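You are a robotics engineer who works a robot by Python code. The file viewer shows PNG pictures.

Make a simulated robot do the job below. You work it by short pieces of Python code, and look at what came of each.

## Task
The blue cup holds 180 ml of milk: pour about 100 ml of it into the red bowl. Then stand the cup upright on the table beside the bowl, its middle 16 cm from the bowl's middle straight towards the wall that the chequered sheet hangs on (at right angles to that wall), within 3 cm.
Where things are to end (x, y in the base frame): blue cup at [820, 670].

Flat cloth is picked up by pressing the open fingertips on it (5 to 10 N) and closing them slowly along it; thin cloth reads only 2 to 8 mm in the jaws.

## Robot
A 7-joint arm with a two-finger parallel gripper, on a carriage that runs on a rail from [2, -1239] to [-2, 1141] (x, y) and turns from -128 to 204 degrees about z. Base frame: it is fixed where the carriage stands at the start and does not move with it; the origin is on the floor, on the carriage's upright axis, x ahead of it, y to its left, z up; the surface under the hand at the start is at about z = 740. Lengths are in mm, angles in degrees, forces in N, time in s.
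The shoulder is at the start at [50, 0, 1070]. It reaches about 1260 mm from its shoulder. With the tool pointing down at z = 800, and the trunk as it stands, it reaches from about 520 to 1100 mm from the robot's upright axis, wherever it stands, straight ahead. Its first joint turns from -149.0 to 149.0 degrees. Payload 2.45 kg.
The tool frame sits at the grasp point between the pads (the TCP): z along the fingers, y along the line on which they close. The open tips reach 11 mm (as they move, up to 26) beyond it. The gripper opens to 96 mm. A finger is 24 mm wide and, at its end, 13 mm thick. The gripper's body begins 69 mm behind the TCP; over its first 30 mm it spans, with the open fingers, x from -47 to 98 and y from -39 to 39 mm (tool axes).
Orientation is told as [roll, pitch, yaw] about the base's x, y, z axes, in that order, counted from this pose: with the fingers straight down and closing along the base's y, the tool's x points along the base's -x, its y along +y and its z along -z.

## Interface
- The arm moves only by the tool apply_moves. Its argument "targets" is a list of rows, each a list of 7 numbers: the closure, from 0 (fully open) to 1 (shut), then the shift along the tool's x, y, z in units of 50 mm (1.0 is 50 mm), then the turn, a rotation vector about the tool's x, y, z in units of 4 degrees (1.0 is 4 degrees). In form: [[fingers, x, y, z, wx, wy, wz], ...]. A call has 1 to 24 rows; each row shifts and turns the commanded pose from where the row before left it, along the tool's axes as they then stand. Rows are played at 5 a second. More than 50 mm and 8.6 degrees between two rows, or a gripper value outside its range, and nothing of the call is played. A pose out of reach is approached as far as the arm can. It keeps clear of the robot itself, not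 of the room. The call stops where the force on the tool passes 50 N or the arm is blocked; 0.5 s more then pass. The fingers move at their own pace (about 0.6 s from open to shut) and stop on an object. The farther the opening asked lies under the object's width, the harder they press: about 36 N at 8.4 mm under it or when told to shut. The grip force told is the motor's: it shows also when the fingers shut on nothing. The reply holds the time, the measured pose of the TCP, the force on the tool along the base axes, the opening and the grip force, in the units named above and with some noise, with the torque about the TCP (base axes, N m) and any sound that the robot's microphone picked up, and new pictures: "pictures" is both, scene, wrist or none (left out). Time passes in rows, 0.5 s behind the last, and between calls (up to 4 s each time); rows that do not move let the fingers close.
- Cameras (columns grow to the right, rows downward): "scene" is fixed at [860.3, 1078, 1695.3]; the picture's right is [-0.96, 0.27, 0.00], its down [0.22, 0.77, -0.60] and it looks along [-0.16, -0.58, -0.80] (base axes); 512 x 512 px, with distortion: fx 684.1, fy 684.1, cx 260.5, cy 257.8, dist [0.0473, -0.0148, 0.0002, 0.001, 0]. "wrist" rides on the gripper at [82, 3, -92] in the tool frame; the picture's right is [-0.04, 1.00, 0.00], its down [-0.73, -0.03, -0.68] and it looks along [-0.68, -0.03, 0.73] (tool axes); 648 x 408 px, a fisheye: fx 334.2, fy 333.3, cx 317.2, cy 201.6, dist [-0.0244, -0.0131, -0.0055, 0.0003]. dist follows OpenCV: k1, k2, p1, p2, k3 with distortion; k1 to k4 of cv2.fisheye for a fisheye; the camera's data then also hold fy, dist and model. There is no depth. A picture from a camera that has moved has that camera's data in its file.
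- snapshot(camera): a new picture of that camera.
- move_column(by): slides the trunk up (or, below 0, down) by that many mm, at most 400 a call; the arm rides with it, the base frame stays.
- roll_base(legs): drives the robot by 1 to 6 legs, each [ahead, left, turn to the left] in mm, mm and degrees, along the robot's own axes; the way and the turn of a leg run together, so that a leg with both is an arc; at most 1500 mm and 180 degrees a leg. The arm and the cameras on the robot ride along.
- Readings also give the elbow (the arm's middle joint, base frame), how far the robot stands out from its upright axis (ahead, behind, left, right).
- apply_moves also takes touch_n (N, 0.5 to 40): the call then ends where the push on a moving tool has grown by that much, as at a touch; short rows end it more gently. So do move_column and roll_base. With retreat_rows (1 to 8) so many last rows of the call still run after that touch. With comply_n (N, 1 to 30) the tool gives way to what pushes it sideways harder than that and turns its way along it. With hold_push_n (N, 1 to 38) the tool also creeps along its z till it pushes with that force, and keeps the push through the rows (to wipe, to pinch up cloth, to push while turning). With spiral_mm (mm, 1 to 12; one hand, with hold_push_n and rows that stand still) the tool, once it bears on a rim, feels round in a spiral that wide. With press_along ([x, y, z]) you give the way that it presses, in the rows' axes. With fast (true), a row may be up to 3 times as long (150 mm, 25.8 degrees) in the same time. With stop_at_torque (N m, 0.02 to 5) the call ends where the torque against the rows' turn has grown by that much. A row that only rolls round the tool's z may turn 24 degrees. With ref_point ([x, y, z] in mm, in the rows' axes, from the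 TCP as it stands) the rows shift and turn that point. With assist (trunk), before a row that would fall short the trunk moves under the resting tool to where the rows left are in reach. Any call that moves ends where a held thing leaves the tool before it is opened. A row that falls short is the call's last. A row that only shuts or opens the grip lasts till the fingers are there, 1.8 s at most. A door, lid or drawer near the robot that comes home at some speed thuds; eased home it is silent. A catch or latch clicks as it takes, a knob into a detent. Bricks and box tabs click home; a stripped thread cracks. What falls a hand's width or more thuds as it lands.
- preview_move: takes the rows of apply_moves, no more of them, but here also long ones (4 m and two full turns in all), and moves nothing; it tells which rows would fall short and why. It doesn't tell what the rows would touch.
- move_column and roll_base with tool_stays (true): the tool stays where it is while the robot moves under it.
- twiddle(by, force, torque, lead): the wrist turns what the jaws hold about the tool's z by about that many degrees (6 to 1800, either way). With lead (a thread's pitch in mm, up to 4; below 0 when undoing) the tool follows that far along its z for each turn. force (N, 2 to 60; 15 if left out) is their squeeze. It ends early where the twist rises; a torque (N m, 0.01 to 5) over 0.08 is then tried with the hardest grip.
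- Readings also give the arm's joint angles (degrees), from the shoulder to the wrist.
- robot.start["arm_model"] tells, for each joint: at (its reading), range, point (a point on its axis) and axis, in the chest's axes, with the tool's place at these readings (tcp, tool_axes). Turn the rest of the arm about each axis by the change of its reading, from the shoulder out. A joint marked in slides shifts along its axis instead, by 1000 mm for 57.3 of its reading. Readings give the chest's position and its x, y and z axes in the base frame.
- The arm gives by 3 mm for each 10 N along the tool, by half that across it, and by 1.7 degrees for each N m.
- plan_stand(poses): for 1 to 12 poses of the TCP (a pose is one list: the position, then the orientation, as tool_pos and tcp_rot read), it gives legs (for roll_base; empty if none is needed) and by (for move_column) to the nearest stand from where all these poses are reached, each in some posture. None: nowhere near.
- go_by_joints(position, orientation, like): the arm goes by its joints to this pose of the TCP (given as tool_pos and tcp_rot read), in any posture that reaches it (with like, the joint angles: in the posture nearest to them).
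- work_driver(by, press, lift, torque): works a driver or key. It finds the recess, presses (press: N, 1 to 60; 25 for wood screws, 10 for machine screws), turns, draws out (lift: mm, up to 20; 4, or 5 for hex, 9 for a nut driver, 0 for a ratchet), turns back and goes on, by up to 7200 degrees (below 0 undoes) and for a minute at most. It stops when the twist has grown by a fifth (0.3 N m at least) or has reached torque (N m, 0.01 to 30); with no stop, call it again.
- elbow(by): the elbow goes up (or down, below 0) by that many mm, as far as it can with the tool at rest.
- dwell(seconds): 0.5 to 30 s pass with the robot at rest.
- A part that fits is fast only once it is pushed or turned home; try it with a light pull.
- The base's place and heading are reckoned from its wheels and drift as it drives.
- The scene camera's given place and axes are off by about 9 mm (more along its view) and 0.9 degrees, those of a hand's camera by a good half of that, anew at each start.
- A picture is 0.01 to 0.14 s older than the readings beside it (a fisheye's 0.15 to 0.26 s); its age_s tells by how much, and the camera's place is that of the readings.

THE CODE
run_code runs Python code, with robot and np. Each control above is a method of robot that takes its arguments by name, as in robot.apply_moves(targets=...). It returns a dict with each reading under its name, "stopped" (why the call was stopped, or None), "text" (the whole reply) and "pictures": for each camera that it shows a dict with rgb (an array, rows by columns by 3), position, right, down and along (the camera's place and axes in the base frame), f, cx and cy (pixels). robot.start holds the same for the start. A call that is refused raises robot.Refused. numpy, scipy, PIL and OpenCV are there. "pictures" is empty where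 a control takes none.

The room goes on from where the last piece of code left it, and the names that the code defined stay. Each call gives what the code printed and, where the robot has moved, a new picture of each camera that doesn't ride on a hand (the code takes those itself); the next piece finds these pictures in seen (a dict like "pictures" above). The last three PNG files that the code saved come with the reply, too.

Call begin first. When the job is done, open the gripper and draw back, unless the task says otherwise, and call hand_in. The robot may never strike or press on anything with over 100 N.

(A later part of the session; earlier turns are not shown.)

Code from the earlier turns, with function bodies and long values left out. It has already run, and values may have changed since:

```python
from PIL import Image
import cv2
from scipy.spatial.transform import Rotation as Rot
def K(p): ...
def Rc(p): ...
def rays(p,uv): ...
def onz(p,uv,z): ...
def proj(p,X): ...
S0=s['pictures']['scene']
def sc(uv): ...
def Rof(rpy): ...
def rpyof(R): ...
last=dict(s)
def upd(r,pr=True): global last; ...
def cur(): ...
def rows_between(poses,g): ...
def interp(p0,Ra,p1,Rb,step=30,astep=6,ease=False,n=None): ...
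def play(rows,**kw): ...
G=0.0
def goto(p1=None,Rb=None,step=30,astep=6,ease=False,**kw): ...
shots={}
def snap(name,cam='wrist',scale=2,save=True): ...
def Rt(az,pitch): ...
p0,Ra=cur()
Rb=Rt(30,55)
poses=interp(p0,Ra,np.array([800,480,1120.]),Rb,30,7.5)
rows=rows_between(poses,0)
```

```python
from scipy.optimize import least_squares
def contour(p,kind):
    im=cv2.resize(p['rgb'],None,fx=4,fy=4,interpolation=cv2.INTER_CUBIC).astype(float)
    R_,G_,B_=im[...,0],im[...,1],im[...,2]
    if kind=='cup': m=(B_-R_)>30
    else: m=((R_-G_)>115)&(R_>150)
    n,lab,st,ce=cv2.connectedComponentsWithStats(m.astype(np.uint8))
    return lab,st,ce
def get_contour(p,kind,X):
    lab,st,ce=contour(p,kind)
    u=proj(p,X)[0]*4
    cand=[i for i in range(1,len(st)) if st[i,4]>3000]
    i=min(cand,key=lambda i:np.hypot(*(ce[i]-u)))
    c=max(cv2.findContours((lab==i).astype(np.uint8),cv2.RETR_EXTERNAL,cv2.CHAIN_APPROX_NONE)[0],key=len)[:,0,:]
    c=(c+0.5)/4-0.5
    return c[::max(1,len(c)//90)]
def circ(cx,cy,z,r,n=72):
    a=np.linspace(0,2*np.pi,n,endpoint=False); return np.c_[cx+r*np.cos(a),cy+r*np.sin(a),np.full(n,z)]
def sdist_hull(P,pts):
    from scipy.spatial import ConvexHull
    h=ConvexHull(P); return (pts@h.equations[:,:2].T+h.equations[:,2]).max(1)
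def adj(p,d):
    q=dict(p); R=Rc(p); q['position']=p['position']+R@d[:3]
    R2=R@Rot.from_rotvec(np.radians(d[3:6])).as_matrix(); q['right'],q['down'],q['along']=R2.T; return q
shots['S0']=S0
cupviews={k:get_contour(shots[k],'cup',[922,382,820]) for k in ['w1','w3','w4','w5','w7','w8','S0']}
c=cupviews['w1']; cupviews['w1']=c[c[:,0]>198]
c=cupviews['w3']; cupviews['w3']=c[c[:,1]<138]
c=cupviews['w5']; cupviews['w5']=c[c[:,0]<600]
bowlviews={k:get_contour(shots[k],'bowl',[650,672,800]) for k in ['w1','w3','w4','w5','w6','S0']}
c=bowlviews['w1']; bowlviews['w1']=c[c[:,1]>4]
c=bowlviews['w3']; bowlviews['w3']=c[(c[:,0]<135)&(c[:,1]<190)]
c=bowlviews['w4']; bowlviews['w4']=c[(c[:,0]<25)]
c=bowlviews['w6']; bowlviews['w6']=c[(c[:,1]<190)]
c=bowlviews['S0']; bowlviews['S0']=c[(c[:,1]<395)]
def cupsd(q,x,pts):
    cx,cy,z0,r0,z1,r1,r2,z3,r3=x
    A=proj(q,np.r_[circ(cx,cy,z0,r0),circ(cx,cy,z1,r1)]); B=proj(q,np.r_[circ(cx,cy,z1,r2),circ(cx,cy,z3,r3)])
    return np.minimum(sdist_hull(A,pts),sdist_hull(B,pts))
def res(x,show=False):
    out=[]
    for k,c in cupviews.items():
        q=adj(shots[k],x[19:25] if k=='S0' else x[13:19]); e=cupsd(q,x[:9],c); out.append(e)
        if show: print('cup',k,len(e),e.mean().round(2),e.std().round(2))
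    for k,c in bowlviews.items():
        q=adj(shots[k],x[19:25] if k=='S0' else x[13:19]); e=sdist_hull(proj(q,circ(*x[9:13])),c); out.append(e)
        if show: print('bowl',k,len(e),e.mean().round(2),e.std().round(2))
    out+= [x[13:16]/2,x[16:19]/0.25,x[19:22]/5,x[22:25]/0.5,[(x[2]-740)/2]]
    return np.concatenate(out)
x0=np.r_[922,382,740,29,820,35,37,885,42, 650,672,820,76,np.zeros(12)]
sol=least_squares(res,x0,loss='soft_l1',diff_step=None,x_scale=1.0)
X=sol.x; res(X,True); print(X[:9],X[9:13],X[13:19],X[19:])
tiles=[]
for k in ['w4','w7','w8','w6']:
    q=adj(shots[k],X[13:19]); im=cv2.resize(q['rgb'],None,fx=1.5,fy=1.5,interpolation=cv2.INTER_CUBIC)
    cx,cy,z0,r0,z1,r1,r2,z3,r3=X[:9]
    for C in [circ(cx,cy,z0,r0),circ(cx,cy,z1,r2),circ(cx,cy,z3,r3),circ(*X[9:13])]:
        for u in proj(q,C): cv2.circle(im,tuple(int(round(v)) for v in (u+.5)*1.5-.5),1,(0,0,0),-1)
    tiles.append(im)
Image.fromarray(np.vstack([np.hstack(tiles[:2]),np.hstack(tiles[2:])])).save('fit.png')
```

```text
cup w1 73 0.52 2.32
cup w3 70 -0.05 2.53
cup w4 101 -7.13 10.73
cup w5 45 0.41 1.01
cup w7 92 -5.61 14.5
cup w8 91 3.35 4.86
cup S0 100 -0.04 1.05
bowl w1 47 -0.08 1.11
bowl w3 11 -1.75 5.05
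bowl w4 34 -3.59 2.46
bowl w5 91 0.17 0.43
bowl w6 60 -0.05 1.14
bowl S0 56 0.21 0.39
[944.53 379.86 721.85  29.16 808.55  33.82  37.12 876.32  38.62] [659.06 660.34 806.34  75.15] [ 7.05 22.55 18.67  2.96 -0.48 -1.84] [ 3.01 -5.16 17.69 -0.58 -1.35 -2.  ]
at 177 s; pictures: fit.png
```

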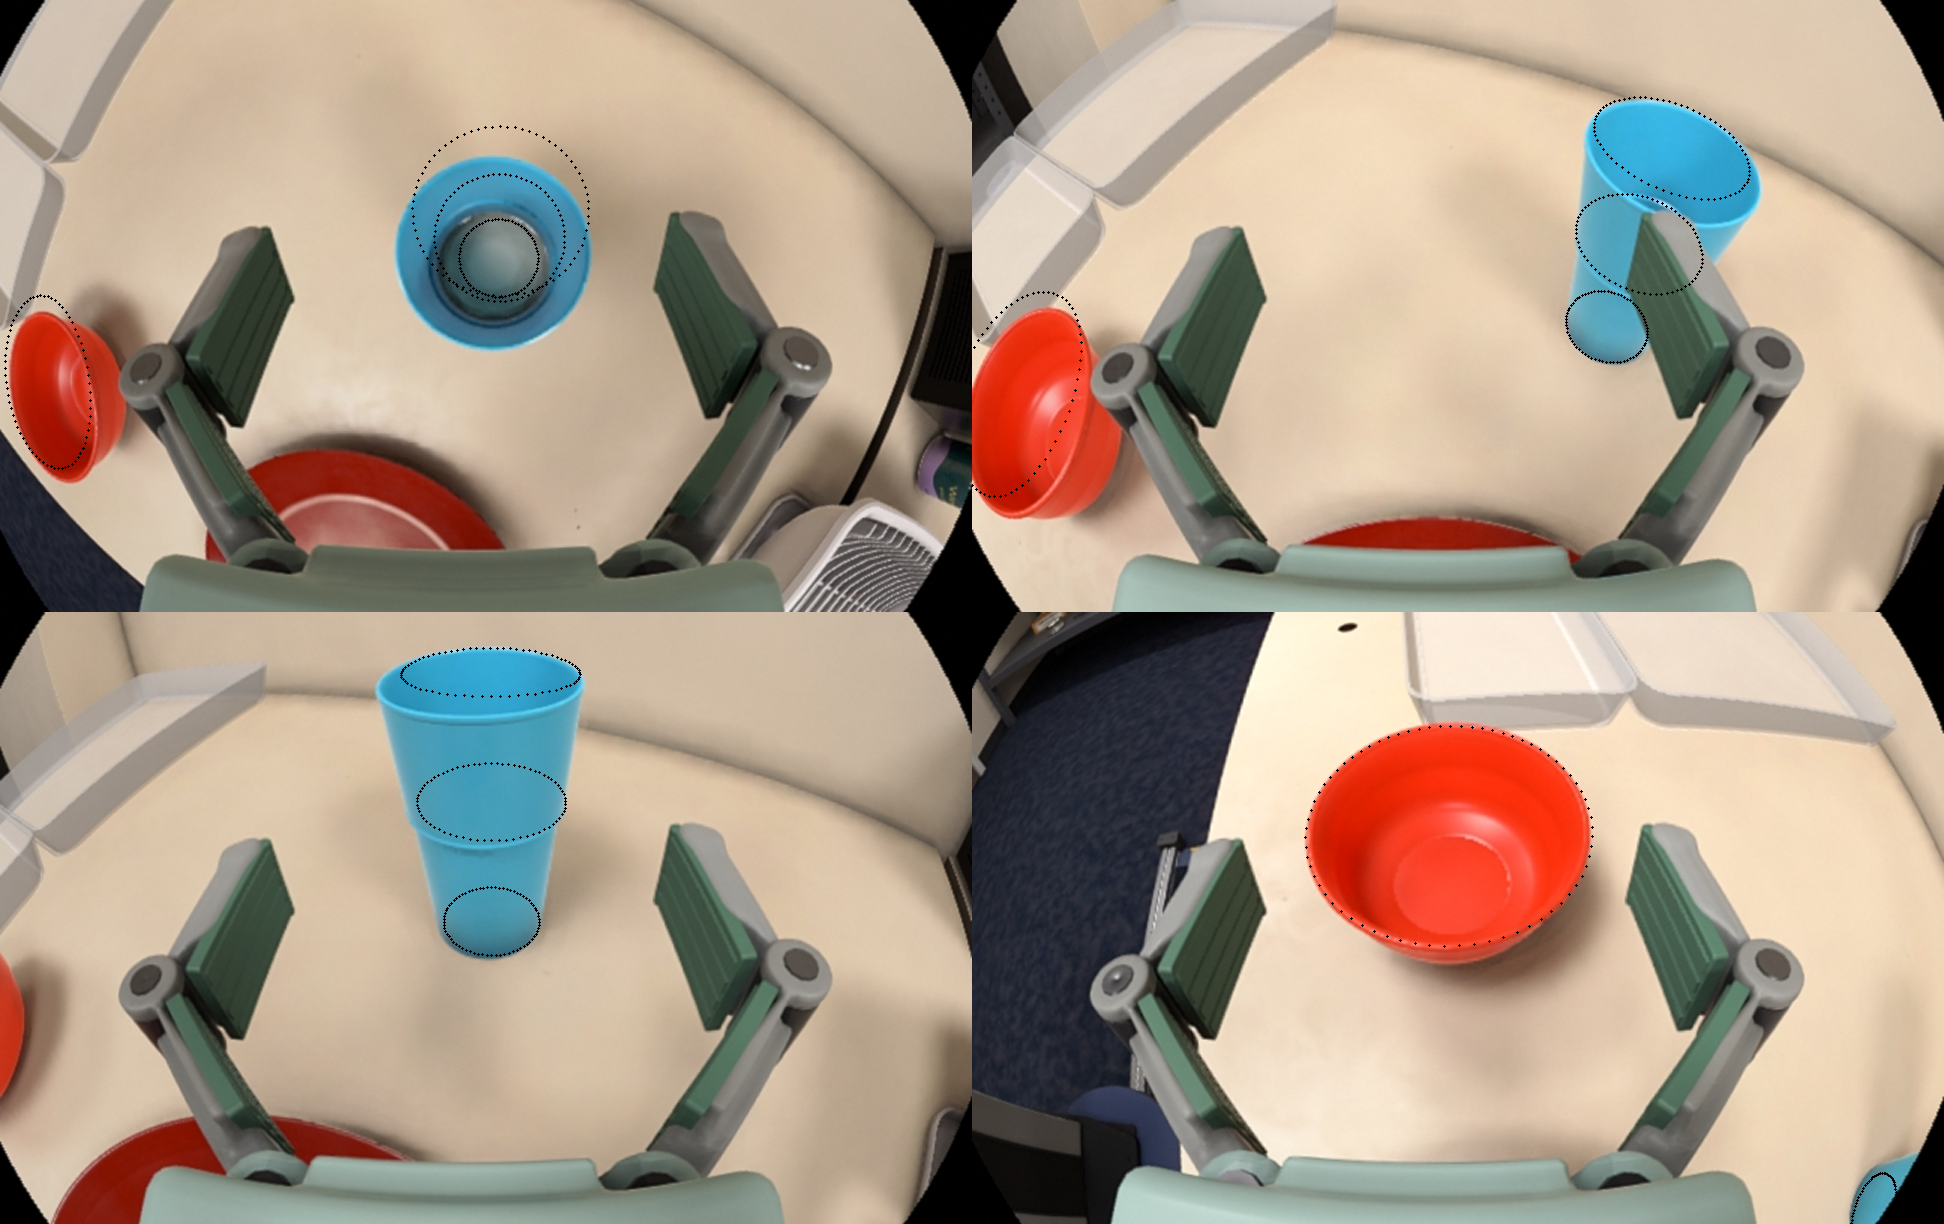

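```python
def show(X,keys,name='fit.png'):
    tiles=[]
    for k in keys:
        q=adj(shots[k],X[13:19]); im=q['rgb'].copy()
        cx,cy,z0,r0,z1,r1,r2,z3,r3=X[:9]
        for C in [circ(cx,cy,z0,r0),circ(cx,cy,z1,r2),circ(cx,cy,z3,r3),circ(*X[9:13])]:
            for u in proj(q,C): cv2.circle(im,tuple(int(round(v)) for v in u),1,(0,0,0),-1)
        for d in (cupviews,bowlviews):
            for u in d.get(k,[]): cv2.circle(im,tuple(int(round(v)) for v in u),1,(255,255,0),-1)
        tiles.append(im)
    Image.fromarray(np.vstack([np.hstack(tiles[i:i+2]) for i in range(0,len(tiles),2)])).save(name)
res(x0,True); print(sol.status,sol.nfev)
show(x0,['w1','w3','w4','w5','w6','w8'])
for k in shots: print(k,shots[k]['position'],shots[k]['along'])
```

```text
cup w1 73 -0.52 3.39
cup w3 70 4.3 7.61
cup w4 101 -43.16 5.92
cup w5 45 -5.66 5.72
cup w7 92 -7.41 20.27
cup w8 91 1.75 11.05
cup S0 100 -0.21 1.38
bowl w1 47 -0.6 3.4
bowl w3 11 -4.46 5.94
bowl w4 34 -2.53 2.06
bowl w5 91 0.47 7.28
bowl w6 60 -1.2 6.75
bowl S0 56 -0.1 1.1
3 49
w1 [ 635.1  530.  1207.8] [ 0.68 -0.02 -0.73]
w2 [ 659.1  519.7 1148.8] [ 1.   -0.02  0.04]
w3 [ 813.8  484.6 1240.7] [-0.13 -0.05 -0.99]
w4 [ 914.5  372.1 1107.4] [-0.01  0.03 -1.  ]
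w5 [ 659.4  661.5 1092.3] [-0.04 -0.04 -1.  ]
w6 [ 648.9  500.5 1028.5] [ 0.01  0.45 -0.89]
w7 [ 746.1  382.  1030.9] [ 0.45  0.29 -0.84]
w8 [750.4 296.5 968.6] [ 0.6   0.3  -0.74]
S0 [ 860.3 1078.  1695.3] [-0.16 -0.58 -0.8 ]
at 177 s; pictures: fit.png
```

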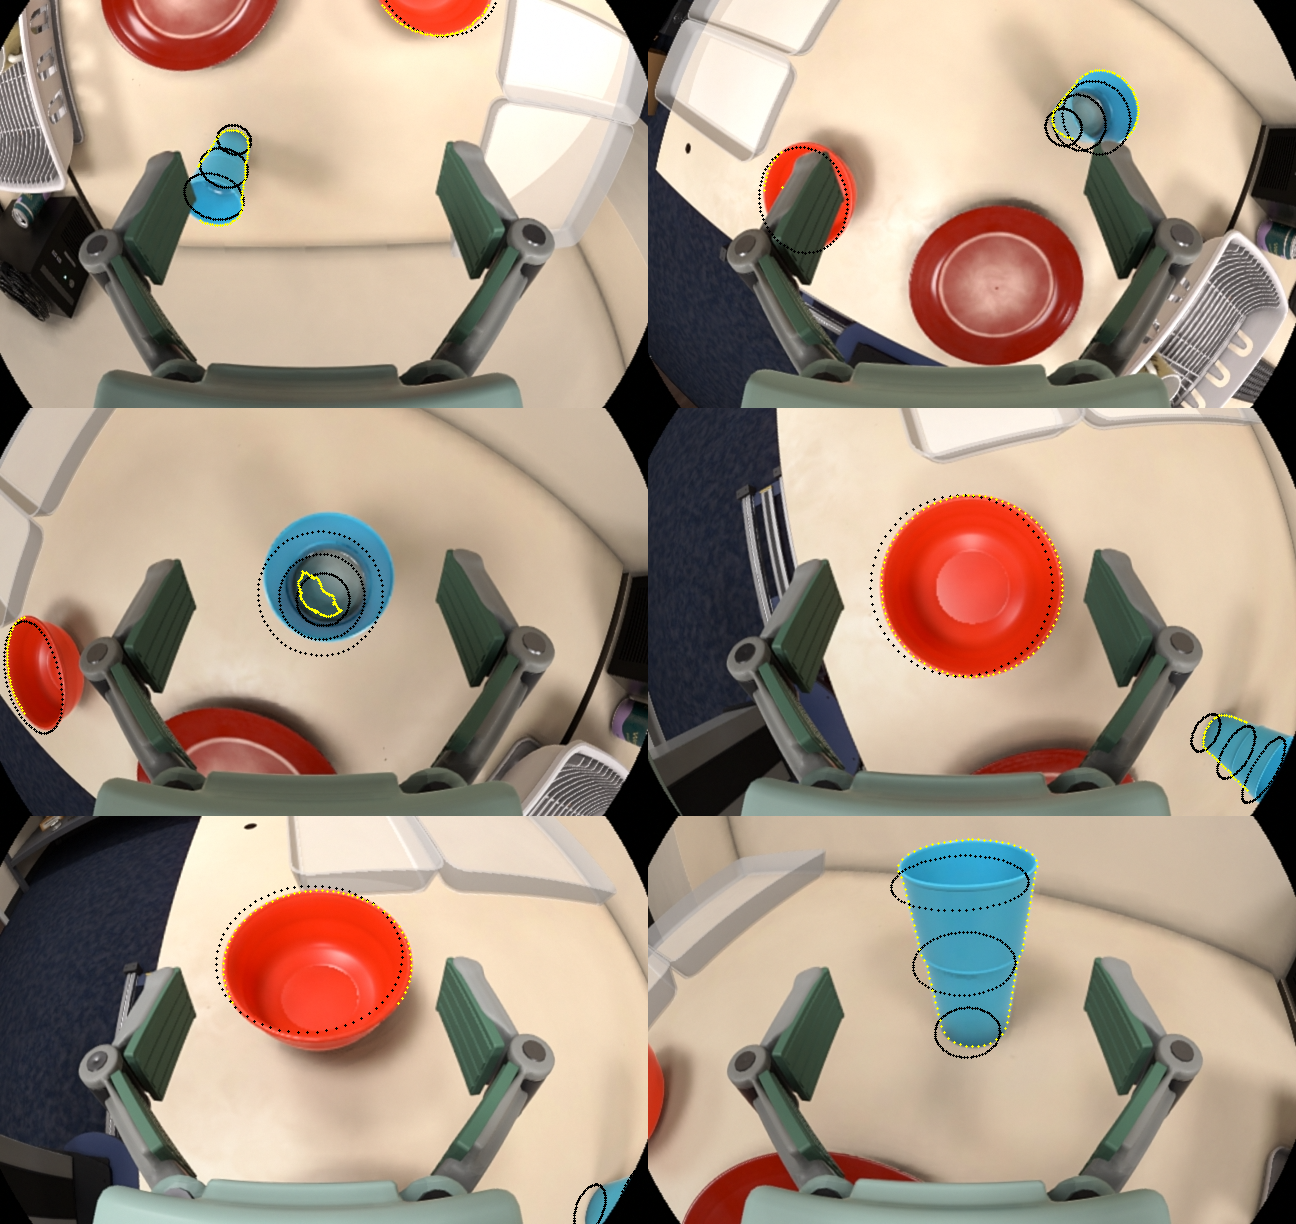

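```python
def get_contour(p,kind,X=None):
    lab,st,ce=contour(p,kind)
    i=1+np.argmax(st[1:,4])
    c=max(cv2.findContours((lab==i).astype(np.uint8),cv2.RETR_EXTERNAL,cv2.CHAIN_APPROX_NONE)[0],key=len)[:,0,:]
    c=(c+0.5)/4-0.5
    return c[::max(1,len(c)//90)]
cupviews['w4']=get_contour(shots['w4'],'cup')
c=cupviews['w7']; cupviews['w7']=c[(c[:,1]<135)|(c[:,0]<425)]
bowlviews.pop('w3',None)
sol=least_squares(res,x0,loss='soft_l1',x_scale=1.0)
X=sol.x; res(X,True); print(X[:9],X[9:13],X[13:19],X[19:])
show(X,['w1','w7','w4','w5','w6','w8'])
```

```text
cup w1 73 -0.02 0.3
cup w3 70 -0.33 0.64
cup w4 93 0.15 0.35
cup w5 45 -0.14 0.23
cup w7 55 -0.36 0.62
cup w8 91 0.27 0.48
cup S0 100 -0.19 0.35
bowl w1 47 0.24 0.32
bowl w4 34 -0.3 0.28
bowl w5 91 -0.01 0.41
bowl w6 60 -0.16 0.95
bowl S0 56 -0.03 0.15
[932.12 379.32 741.29  28.2  820.98  34.34  35.51 887.6   41.72] [658.09 666.36 809.96  76.14] [ 2.85  4.21 10.19  0.39 -0.37  0.07] [ 0.51 -2.25  8.46 -0.27 -0.65  0.29]
at 177 s; pictures: fit.png
```

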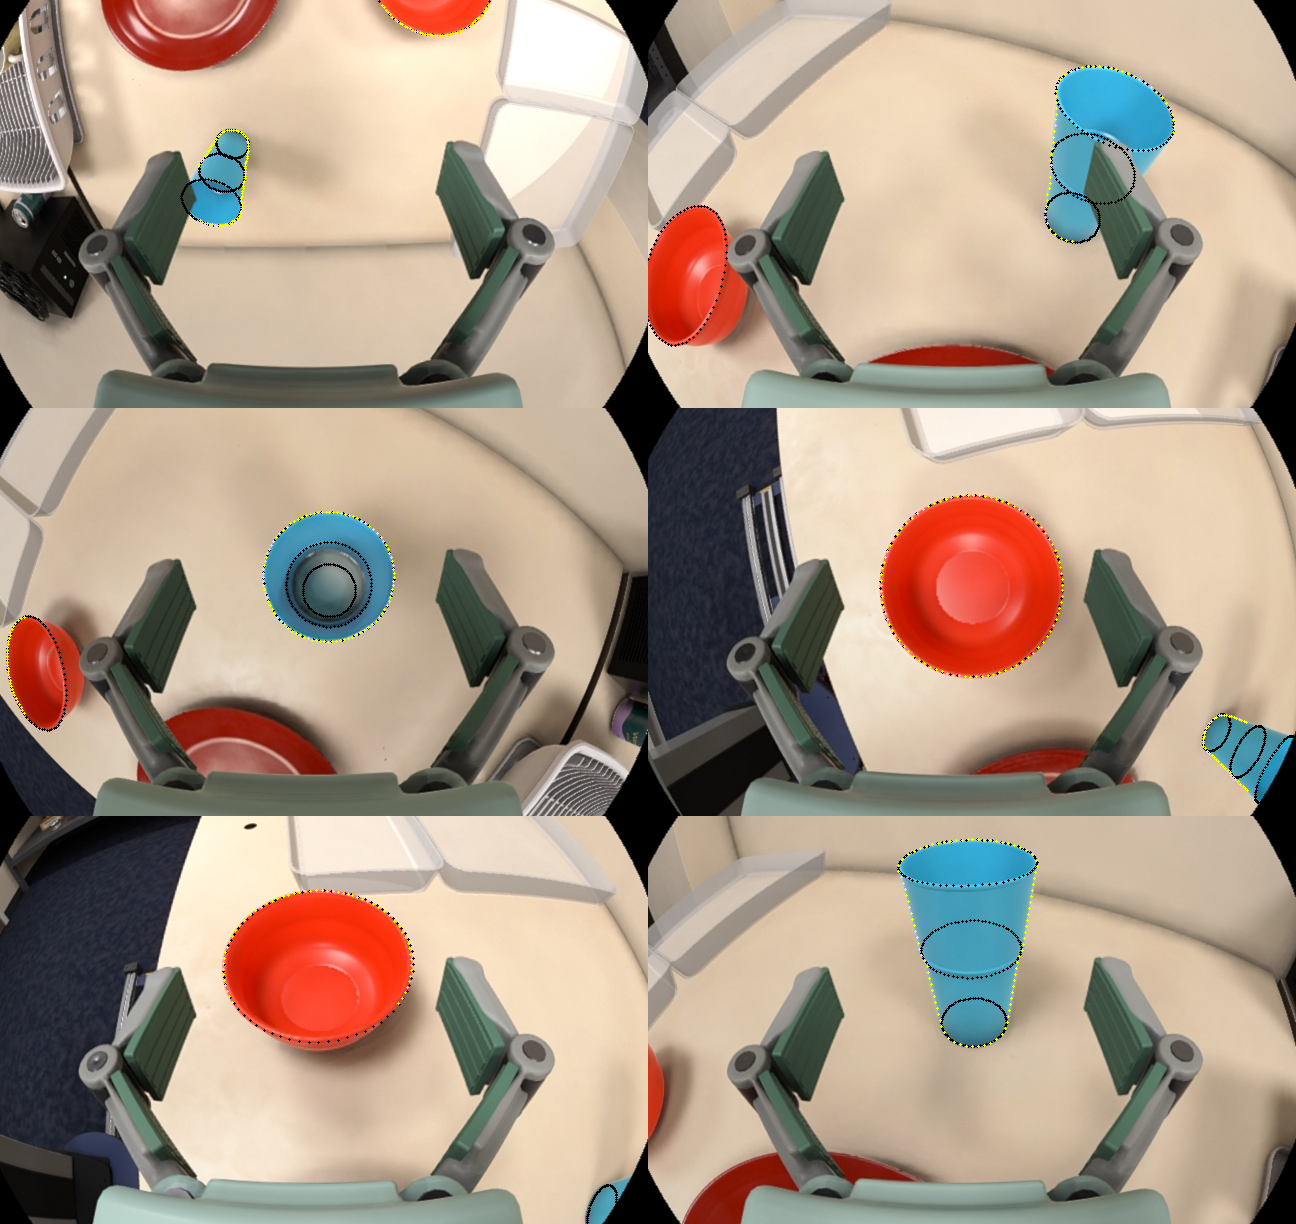

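```python
CUP=X[:9].copy(); BOWL=X[9:13].copy(); DW=X[13:19].copy(); DS=X[19:].copy()
# finger check
q=dict(shots['w8']); Rtool=Rof([1.4,85.0,-154.0]); pt=np.array([825.6,335.7,878.6])
pts=np.array([[12,48,11],[-12,48,11],[12,-48,11],[-12,-48,11]])@Rtool.T+pt
print('nominal',proj(q,pts)*2+.5); print('adj',proj(adj(q,DW),pts)*2+.5)
def rin(h,wall=1.5): return np.where(h<80,28.2+(34.3-28.2)*h/80,35.5+(41.3-35.5)*(h-80)/66.5)-wall
def vol(tilt,wall=1.5,H=146.5,bot=3):
    h=np.linspace(bot,H,600); r=rin(h,wall); t=np.radians(tilt)
    u=r[-1]-(H-h)/np.tan(t)   # liquid where u' > u
    c=np.clip(u/r,-1,1); A=r*r*(np.arccos(c)-c*np.sqrt(1-c*c))
    return np.trapezoid(A,h)/1000 if hasattr(np,'trapezoid') else np.trapz(A,h)/1000
for t in range(58,88,2): print(t,round(vol(t),1),round(vol(t,2.5,146.5,6),1))
Rg=Rt(25,15)
hdir=np.array([np.cos(np.radians(25)),np.sin(np.radians(25)),0])
Pg=np.array([CUP[0],CUP[1],803.])-2*hdir
goto(Pg-85*Rg[:,2],Rg,step=15,astep=3,touch_n=8)
goto(Pg-85*Rg[:,2],Rg)
upd(robot.dwell(seconds=0.8)); snap('w9')
```

```text
nominal [[874.05 301.82]
 [853.85 393.64]
 [384.49 317.36]
 [413.47 405.7 ]]
adj [[881.7  273.92]
 [860.79 375.94]
 [356.61 293.62]
 [389.5  390.09]]
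58 244.0 227.1
60 227.4 211.7
62 209.3 194.9
64 189.3 176.4
66 167.3 156.1
68 144.3 134.7
70 121.3 113.3
72 99.0 92.4
74 77.6 72.5
76 57.7 53.8
78 39.5 36.8
80 23.4 21.9
82 10.3 9.6
84 1.4 1.3
86 0.0 0.0
t 179.7 stop None pos [854.3, 344.3, 826.0] rot [-0.4, 75.2, -155.3] F [-1.0, -0.3, 0.2] T [-0.01, -0.01, -0.03] gap 96.1 0.1 q [14.0, 73.3, 6.1, 5.3, 87.6, -36.9, 81.8]
t 180.3 stop None pos [856.6, 343.0, 823.7] rot [1.2, 75.0, -153.8] F [-0.2, 0.1, -0.1] T [0.01, 0.0, 0.0] gap 96.1 0.1 q [14.0, 73.4, 6.1, 5.4, 87.0, -36.8, 81.9]
t 181.1 stop None pos [856.7, 343.3, 823.9] rot [1.2, 75.0, -153.9] F [-0.1, -0.1, -1.1] T [0.0, -0.01, 0.02] gap 96.1 0.0 q [14.0, 73.4, 6.1, 5.4, 87.0, -36.7, 81.9]
at 181 s; pictures: scene, w9.png
```

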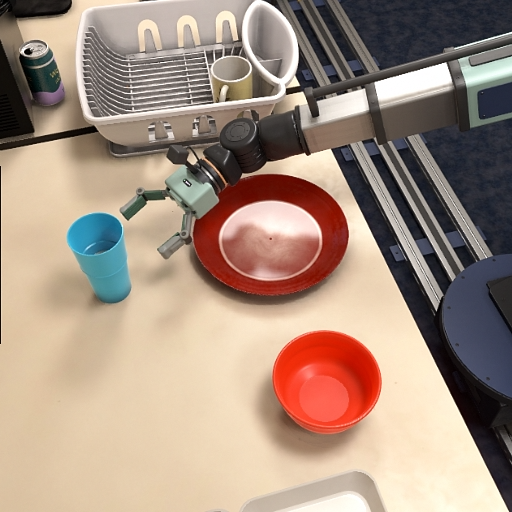

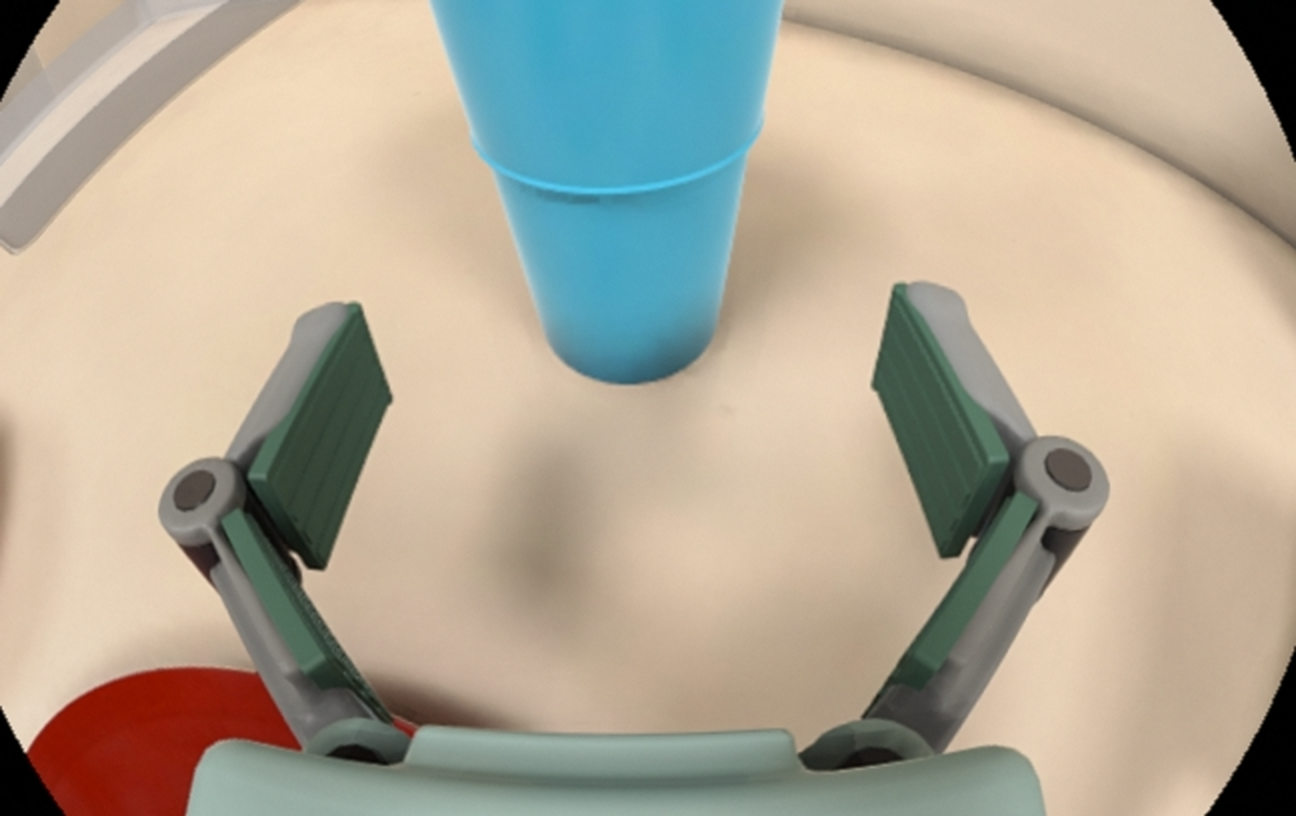

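```python
def weigh(n=1,sec=30):
    F=[]
    for i in range(n):
        r=upd(robot.dwell(seconds=sec),pr=False); F.append(r['mean force'])
    F=np.array(F); print('weigh',F[:,2],'mean',np.round(F.mean(0),3).tolist()); return F.mean(0)
Z0=weigh(2)
def fitcup(name,filt=None):
    c=get_contour(shots[name],'cup'); c=c[c[:,1]>3]
    if filt is not None: c=c[filt(c)]
    q=adj(shots[name],DW)
    f=lambda v: cupsd(q,np.r_[v,CUP[2:]],c)
    so=least_squares(f,CUP[:2],loss='soft_l1'); print('cup xy',so.x,np.std(so.fun)); return so.x
xy=fitcup('w9')
p,R=cur(); print('cup in tool',R.T@(np.r_[xy,803]-p))
goto(Pg-40*Rg[:,2],Rg,step=10,astep=1,touch_n=4)
upd(robot.dwell(seconds=0.8)); snap('w10')
xy=fitcup('w10')
p,R=cur(); print('cup in tool',R.T@(np.r_[xy,803]-p))
```

```text
weigh [0.03 0.07] mean [0.0, 0.0, 0.05]
cup xy [929.61 378.92] 0.7281936791188132
cup in tool [ 0.83 -1.75 83.82]
t 243.3 stop None pos [893.8, 361.4, 813.7] rot [-0.1, 74.7, -155.3] F [-0.6, 0.7, -0.5] T [0.02, 0.0, -0.01] gap 96.1 0.1 q [11.7, 73.4, 7.2, 6.4, 86.8, -34.6, 83.1]
t 244.1 stop None pos [893.7, 361.4, 813.7] rot [0.0, 74.7, -155.3] F [0.4, 0.5, -0.4] T [0.02, -0.01, -0.01] gap 96.1 0.0 q [11.7, 73.4, 7.1, 6.4, 86.8, -34.6, 83.0]
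cup xy [930.31 377.12] 2.0233907751644695
cup in tool [ 0.19  1.01 41.24]
at 244 s; pictures: scene, w10.png
```

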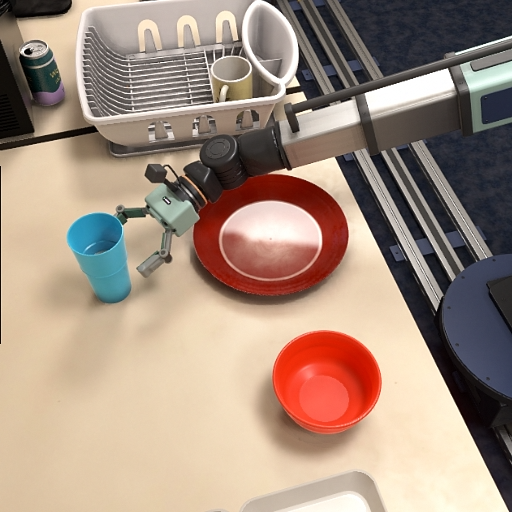

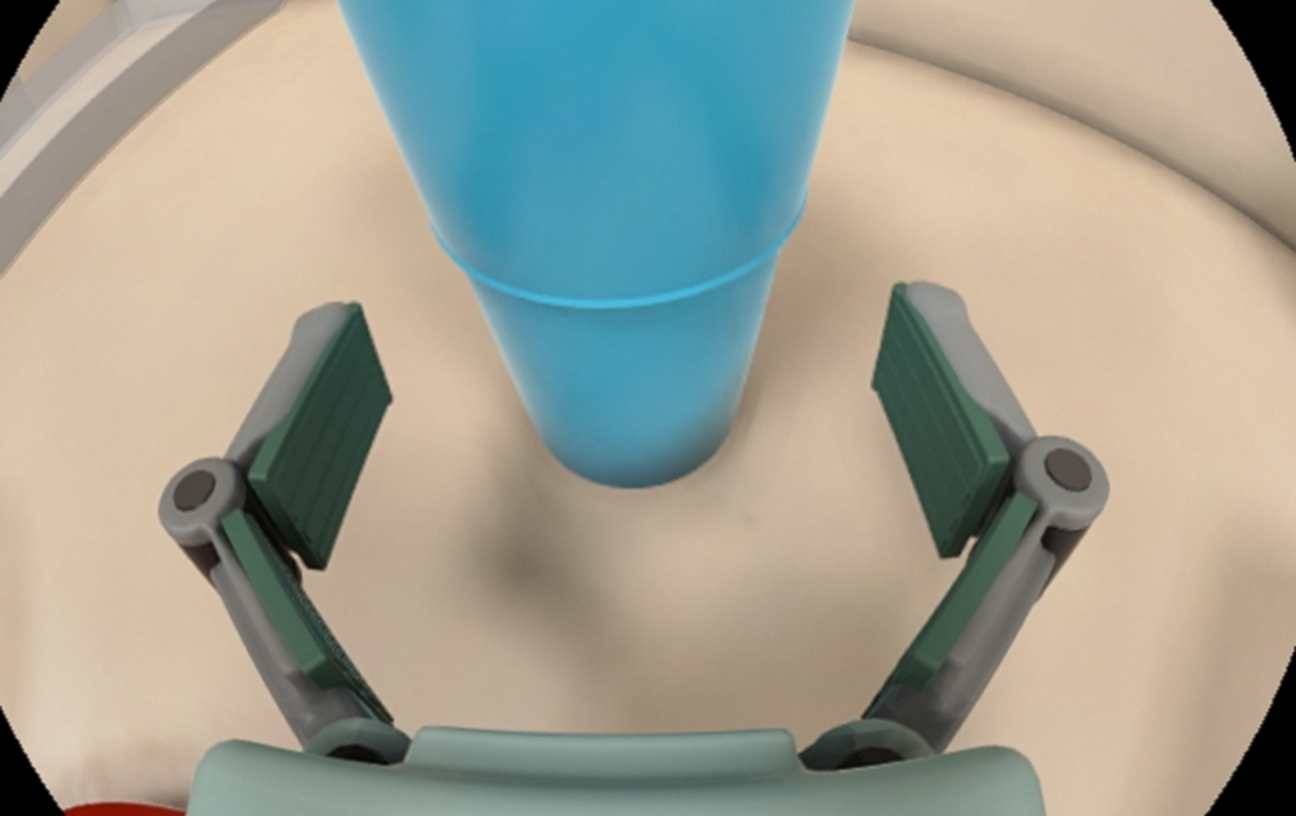

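```python
def rel(d=(0,0,0),w=(0,0,0),n=1,g=None,**kw):
    g=G if g is None else g
    return play([[float(g),*[float(v)/50/n for v in d],*[float(v)/4/n for v in w]]]*n,**kw)
def crop(p,box,sc_,name):
    im=Image.fromarray(p['rgb']).crop(box); im.resize((im.width*sc_,im.height*sc_),Image.LANCZOS).save(name)
rel((0,0,25),n=5,touch_n=4)
crop(snap('s1','scene',save=False),(40,140,240,320),5,'c1.png')
rel((0,0,13),n=4,touch_n=4)
upd(robot.dwell(seconds=1)); print(last['mean force'])
crop(snap('s2','scene',save=False),(40,140,240,320),5,'c2.png')
snap('w11')
```

```text
t 246.3 stop None pos [914.9, 371.6, 807.6] rot [0.0, 74.7, -155.3] F [0.0, -0.2, -0.7] T [0.01, -0.01, 0.01] gap 96.1 0.2 q [10.5, 73.3, 7.7, 7.0, 87.1, -33.4, 83.0]
t 247.5 stop None pos [928.4, 376.3, 803.3] rot [-0.1, 74.7, -155.3] F [0.3, 0.6, -0.4] T [0.0, -0.01, 0.01] gap 96.1 0.0 q [9.9, 73.4, 8.1, 7.3, 87.2, -32.9, 83.1]
t 248.5 stop None pos [928.5, 376.3, 803.2] rot [0.0, 74.7, -155.3] F [-0.1, -0.1, 0.7] T [0.0, -0.01, -0.01] gap 96.1 0.1 q [9.9, 73.3, 8.1, 7.3, 87.2, -32.9, 83.1]
[-0.14, 0.03, 0.03]
at 248 s; pictures: scene, c1.png, c2.png, w11.png
```

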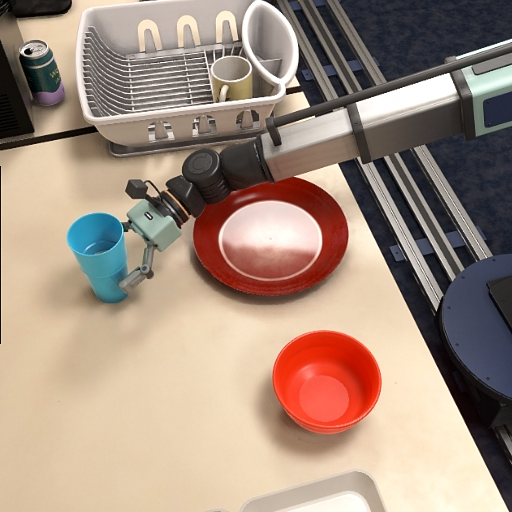

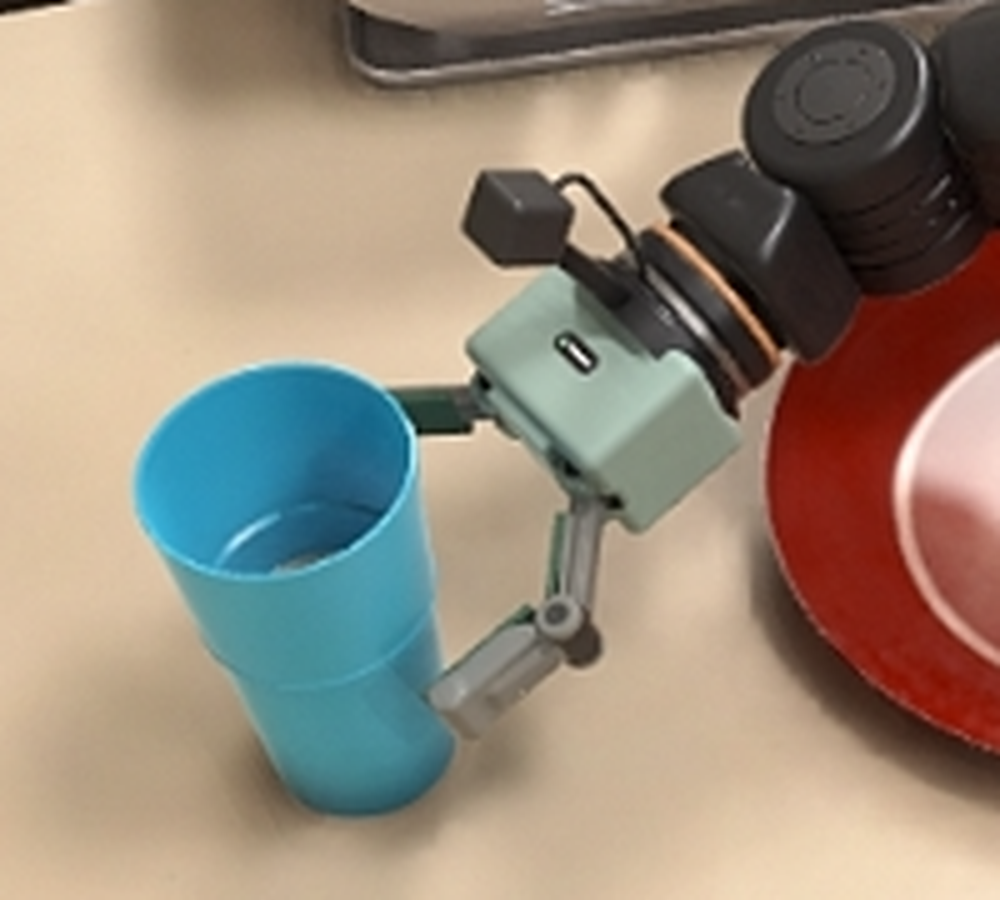

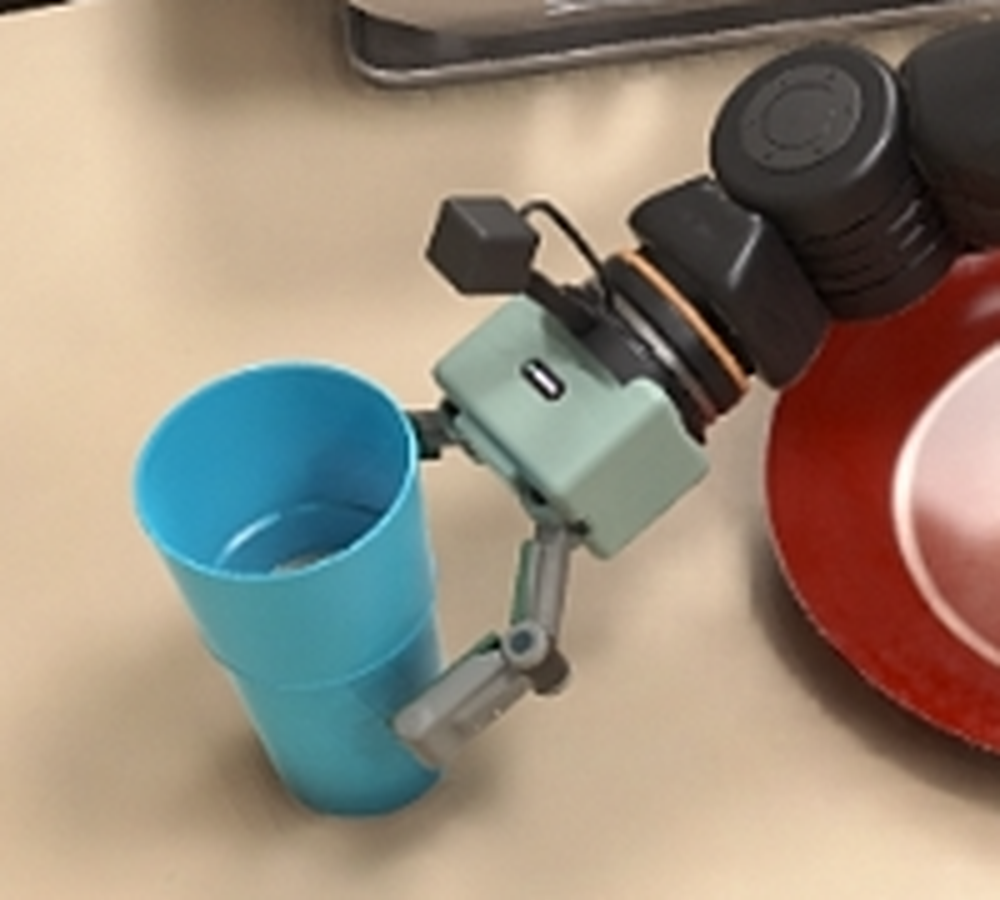

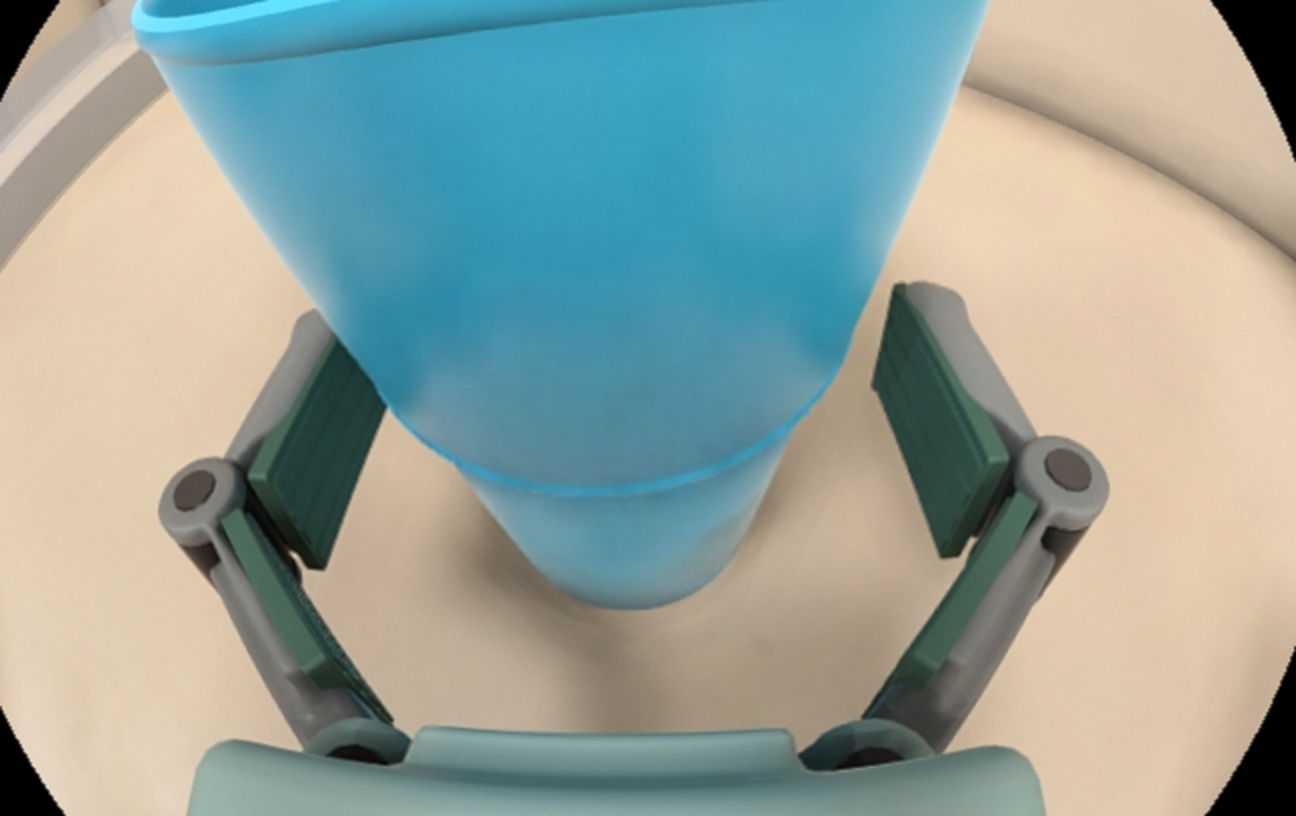

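```python
rel((0,-0.8,4),n=2,touch_n=4)
for g in (0.1,0.18,0.24,0.28,0.32):
    G=g; rel(n=2)
    if last['finger_force']>5: break
print(last['text'])
snap('w12')
```

```text
t 249.3 stop None pos [931.3, 380.1, 802.9] rot [0.0, 74.7, -155.3] F [-0.2, -0.6, -0.5] T [-0.01, 0.0, -0.01] gap 96.1 0.1 q [9.7, 73.3, 8.2, 7.4, 87.3, -32.7, 83.1]
t 250.4 stop None pos [931.2, 380.1, 802.9] rot [-1.7, 74.9, -156.6] F [-0.3, -1.0, 0.0] T [-0.02, -0.01, -0.03] gap 86.1 0.1 q [9.8, 73.2, 8.2, 7.4, 88.0, -32.9, 82.8]
t 251.2 stop None pos [931.2, 380.1, 802.9] rot [-1.7, 74.9, -156.6] F [0.2, -0.4, -0.3] T [0.01, 0.02, 0.0] gap 78.8 0.1 q [9.8, 73.2, 8.2, 7.4, 88.0, -32.9, 82.8]
t 252.0 stop None pos [931.2, 380.1, 802.9] rot [-1.7, 74.9, -156.6] F [0.0, 0.9, 0.5] T [-0.02, 0.03, 0.01] gap 72.7 0.0 q [9.8, 73.2, 8.2, 7.4, 88.0, -32.9, 82.8]
t 252.8 stop None pos [931.2, 380.2, 803.0] rot [-1.7, 74.9, -156.5] F [0.2, 0.2, 0.5] T [-0.02, 0.03, 0.04] gap 70.0 1.3 q [9.8, 73.2, 8.2, 7.4, 88.0, -32.9, 82.8]
t 253.6 stop None pos [931.1, 380.1, 803.1] rot [-1.9, 74.9, -156.8] F [-1.2, -0.3, 0.8] T [0.07, 0.03, 0.0] gap 68.4 11.9 q [9.8, 73.2, 8.2, 7.4, 88.1, -32.9, 82.8]
t: 253.6
tool_pos: [931.1, 380.1, 803.1]
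tcp_rot: [-1.9, 74.9, -156.8]
force: [-1.2, -0.3, 0.8]
mean force: [-0.02, -0.09, 0.03]
ft_torque: [0.07, 0.03, 0.0]
finger_gap: 68.4
finger_force: 11.9
joint angles: [9.8, 73.2, 8.2, 7.4, 88.1, -32.9, 82.8]
elbow: [647.1, 306.6, 887.2]
joints allow a turn about the tool's z of: [90.0, -250.0]
trunk travel left (down, up): [-575.0, 135.0]
robot x, y, heading: [-1.9, 400.9, 0.6]
stands out: [971.0, 267.0, 952.0, 1850.0]
chest position: [-1.0, 400.1, 1070.6]
chest axes: [[0.9999, 0.0118, 0.0001], [-0.0118, 0.9999, 0.0], [-0.0001, 0.0, 1.0]]
at 254 s; pictures: scene, w12.png
```

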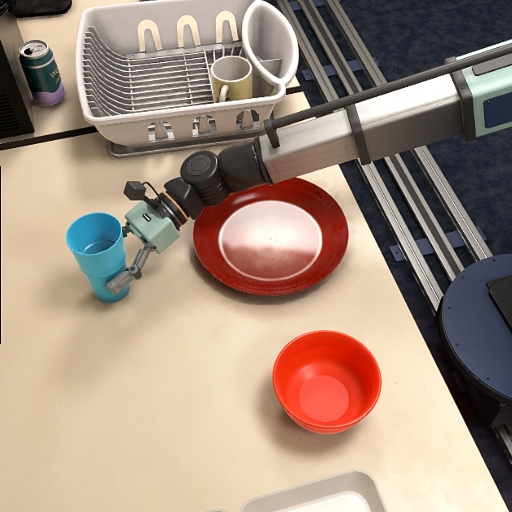

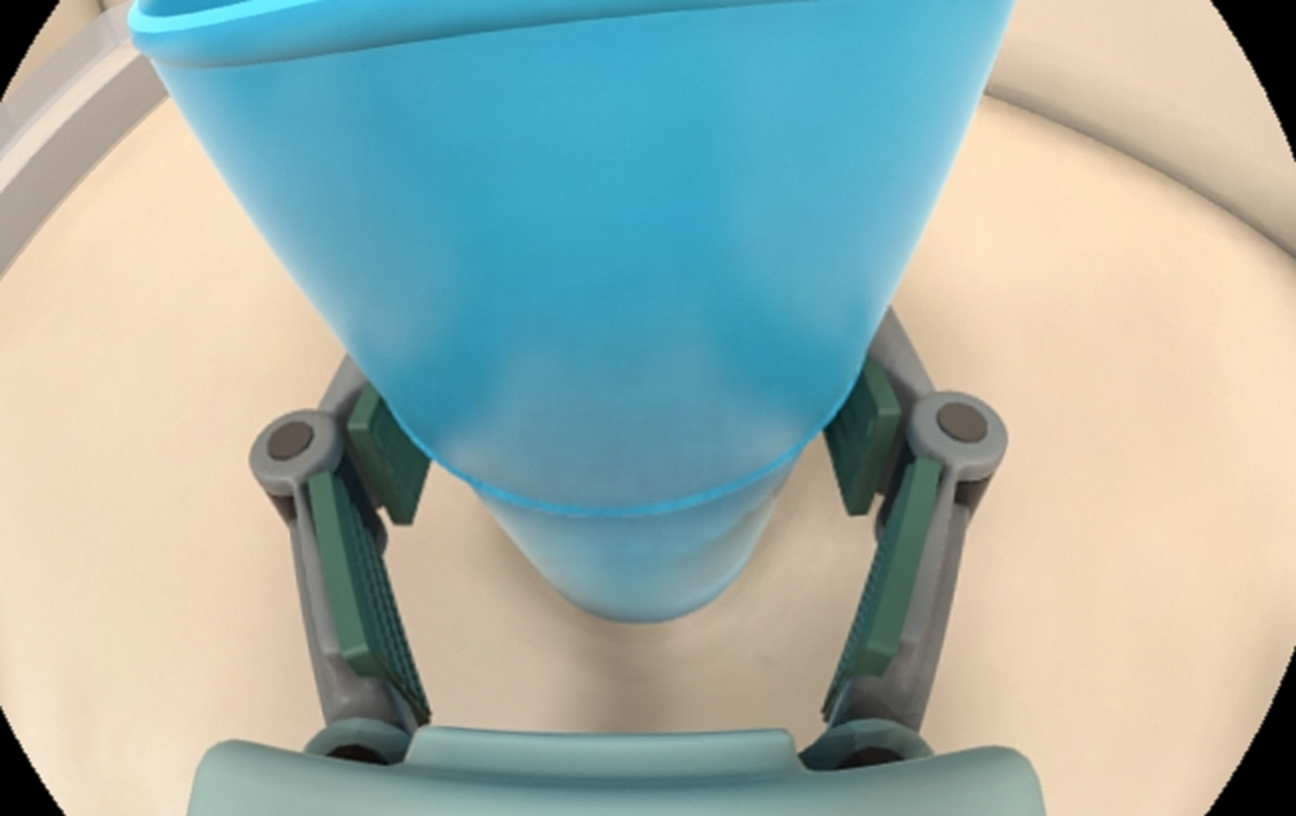

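```python
G=0.37; rel(n=3)
Pgrasp,Rgrasp=cur(); snap('w13',save=False)
p,R=cur()
goto(p+[0,0,25],R,step=5,ease=True)
upd(robot.dwell(seconds=1)); snap('w14')
W1=weigh(3)
```

```text
t 254.8 stop None pos [931.1, 380.2, 803.3] rot [-1.3, 74.8, -156.1] F [0.2, 0.3, -0.5] T [0.04, -0.07, 0.03] gap 67.4 22.8 q [9.8, 73.3, 8.2, 7.4, 87.6, -32.9, 83.0]
t 256.7 stop None pos [931.4, 379.0, 827.3] rot [-1.0, 74.7, -155.9] F [0.2, -0.5, -2.0] T [0.01, -0.01, -0.04] gap 67.4 23.4 q [9.7, 75.2, 8.0, 7.2, 84.6, -32.9, 86.6]
t 257.7 stop None pos [931.4, 379.0, 827.2] rot [-0.9, 74.7, -155.9] F [1.2, -0.2, -2.2] T [0.0, 0.04, -0.02] gap 67.4 23.4 q [9.7, 75.2, 8.0, 7.2, 84.6, -32.9, 86.6]
weigh [-2.24 -2.25 -2.22] mean [0.02, 0.013, -2.237]
at 348 s; pictures: scene, w14.png
```

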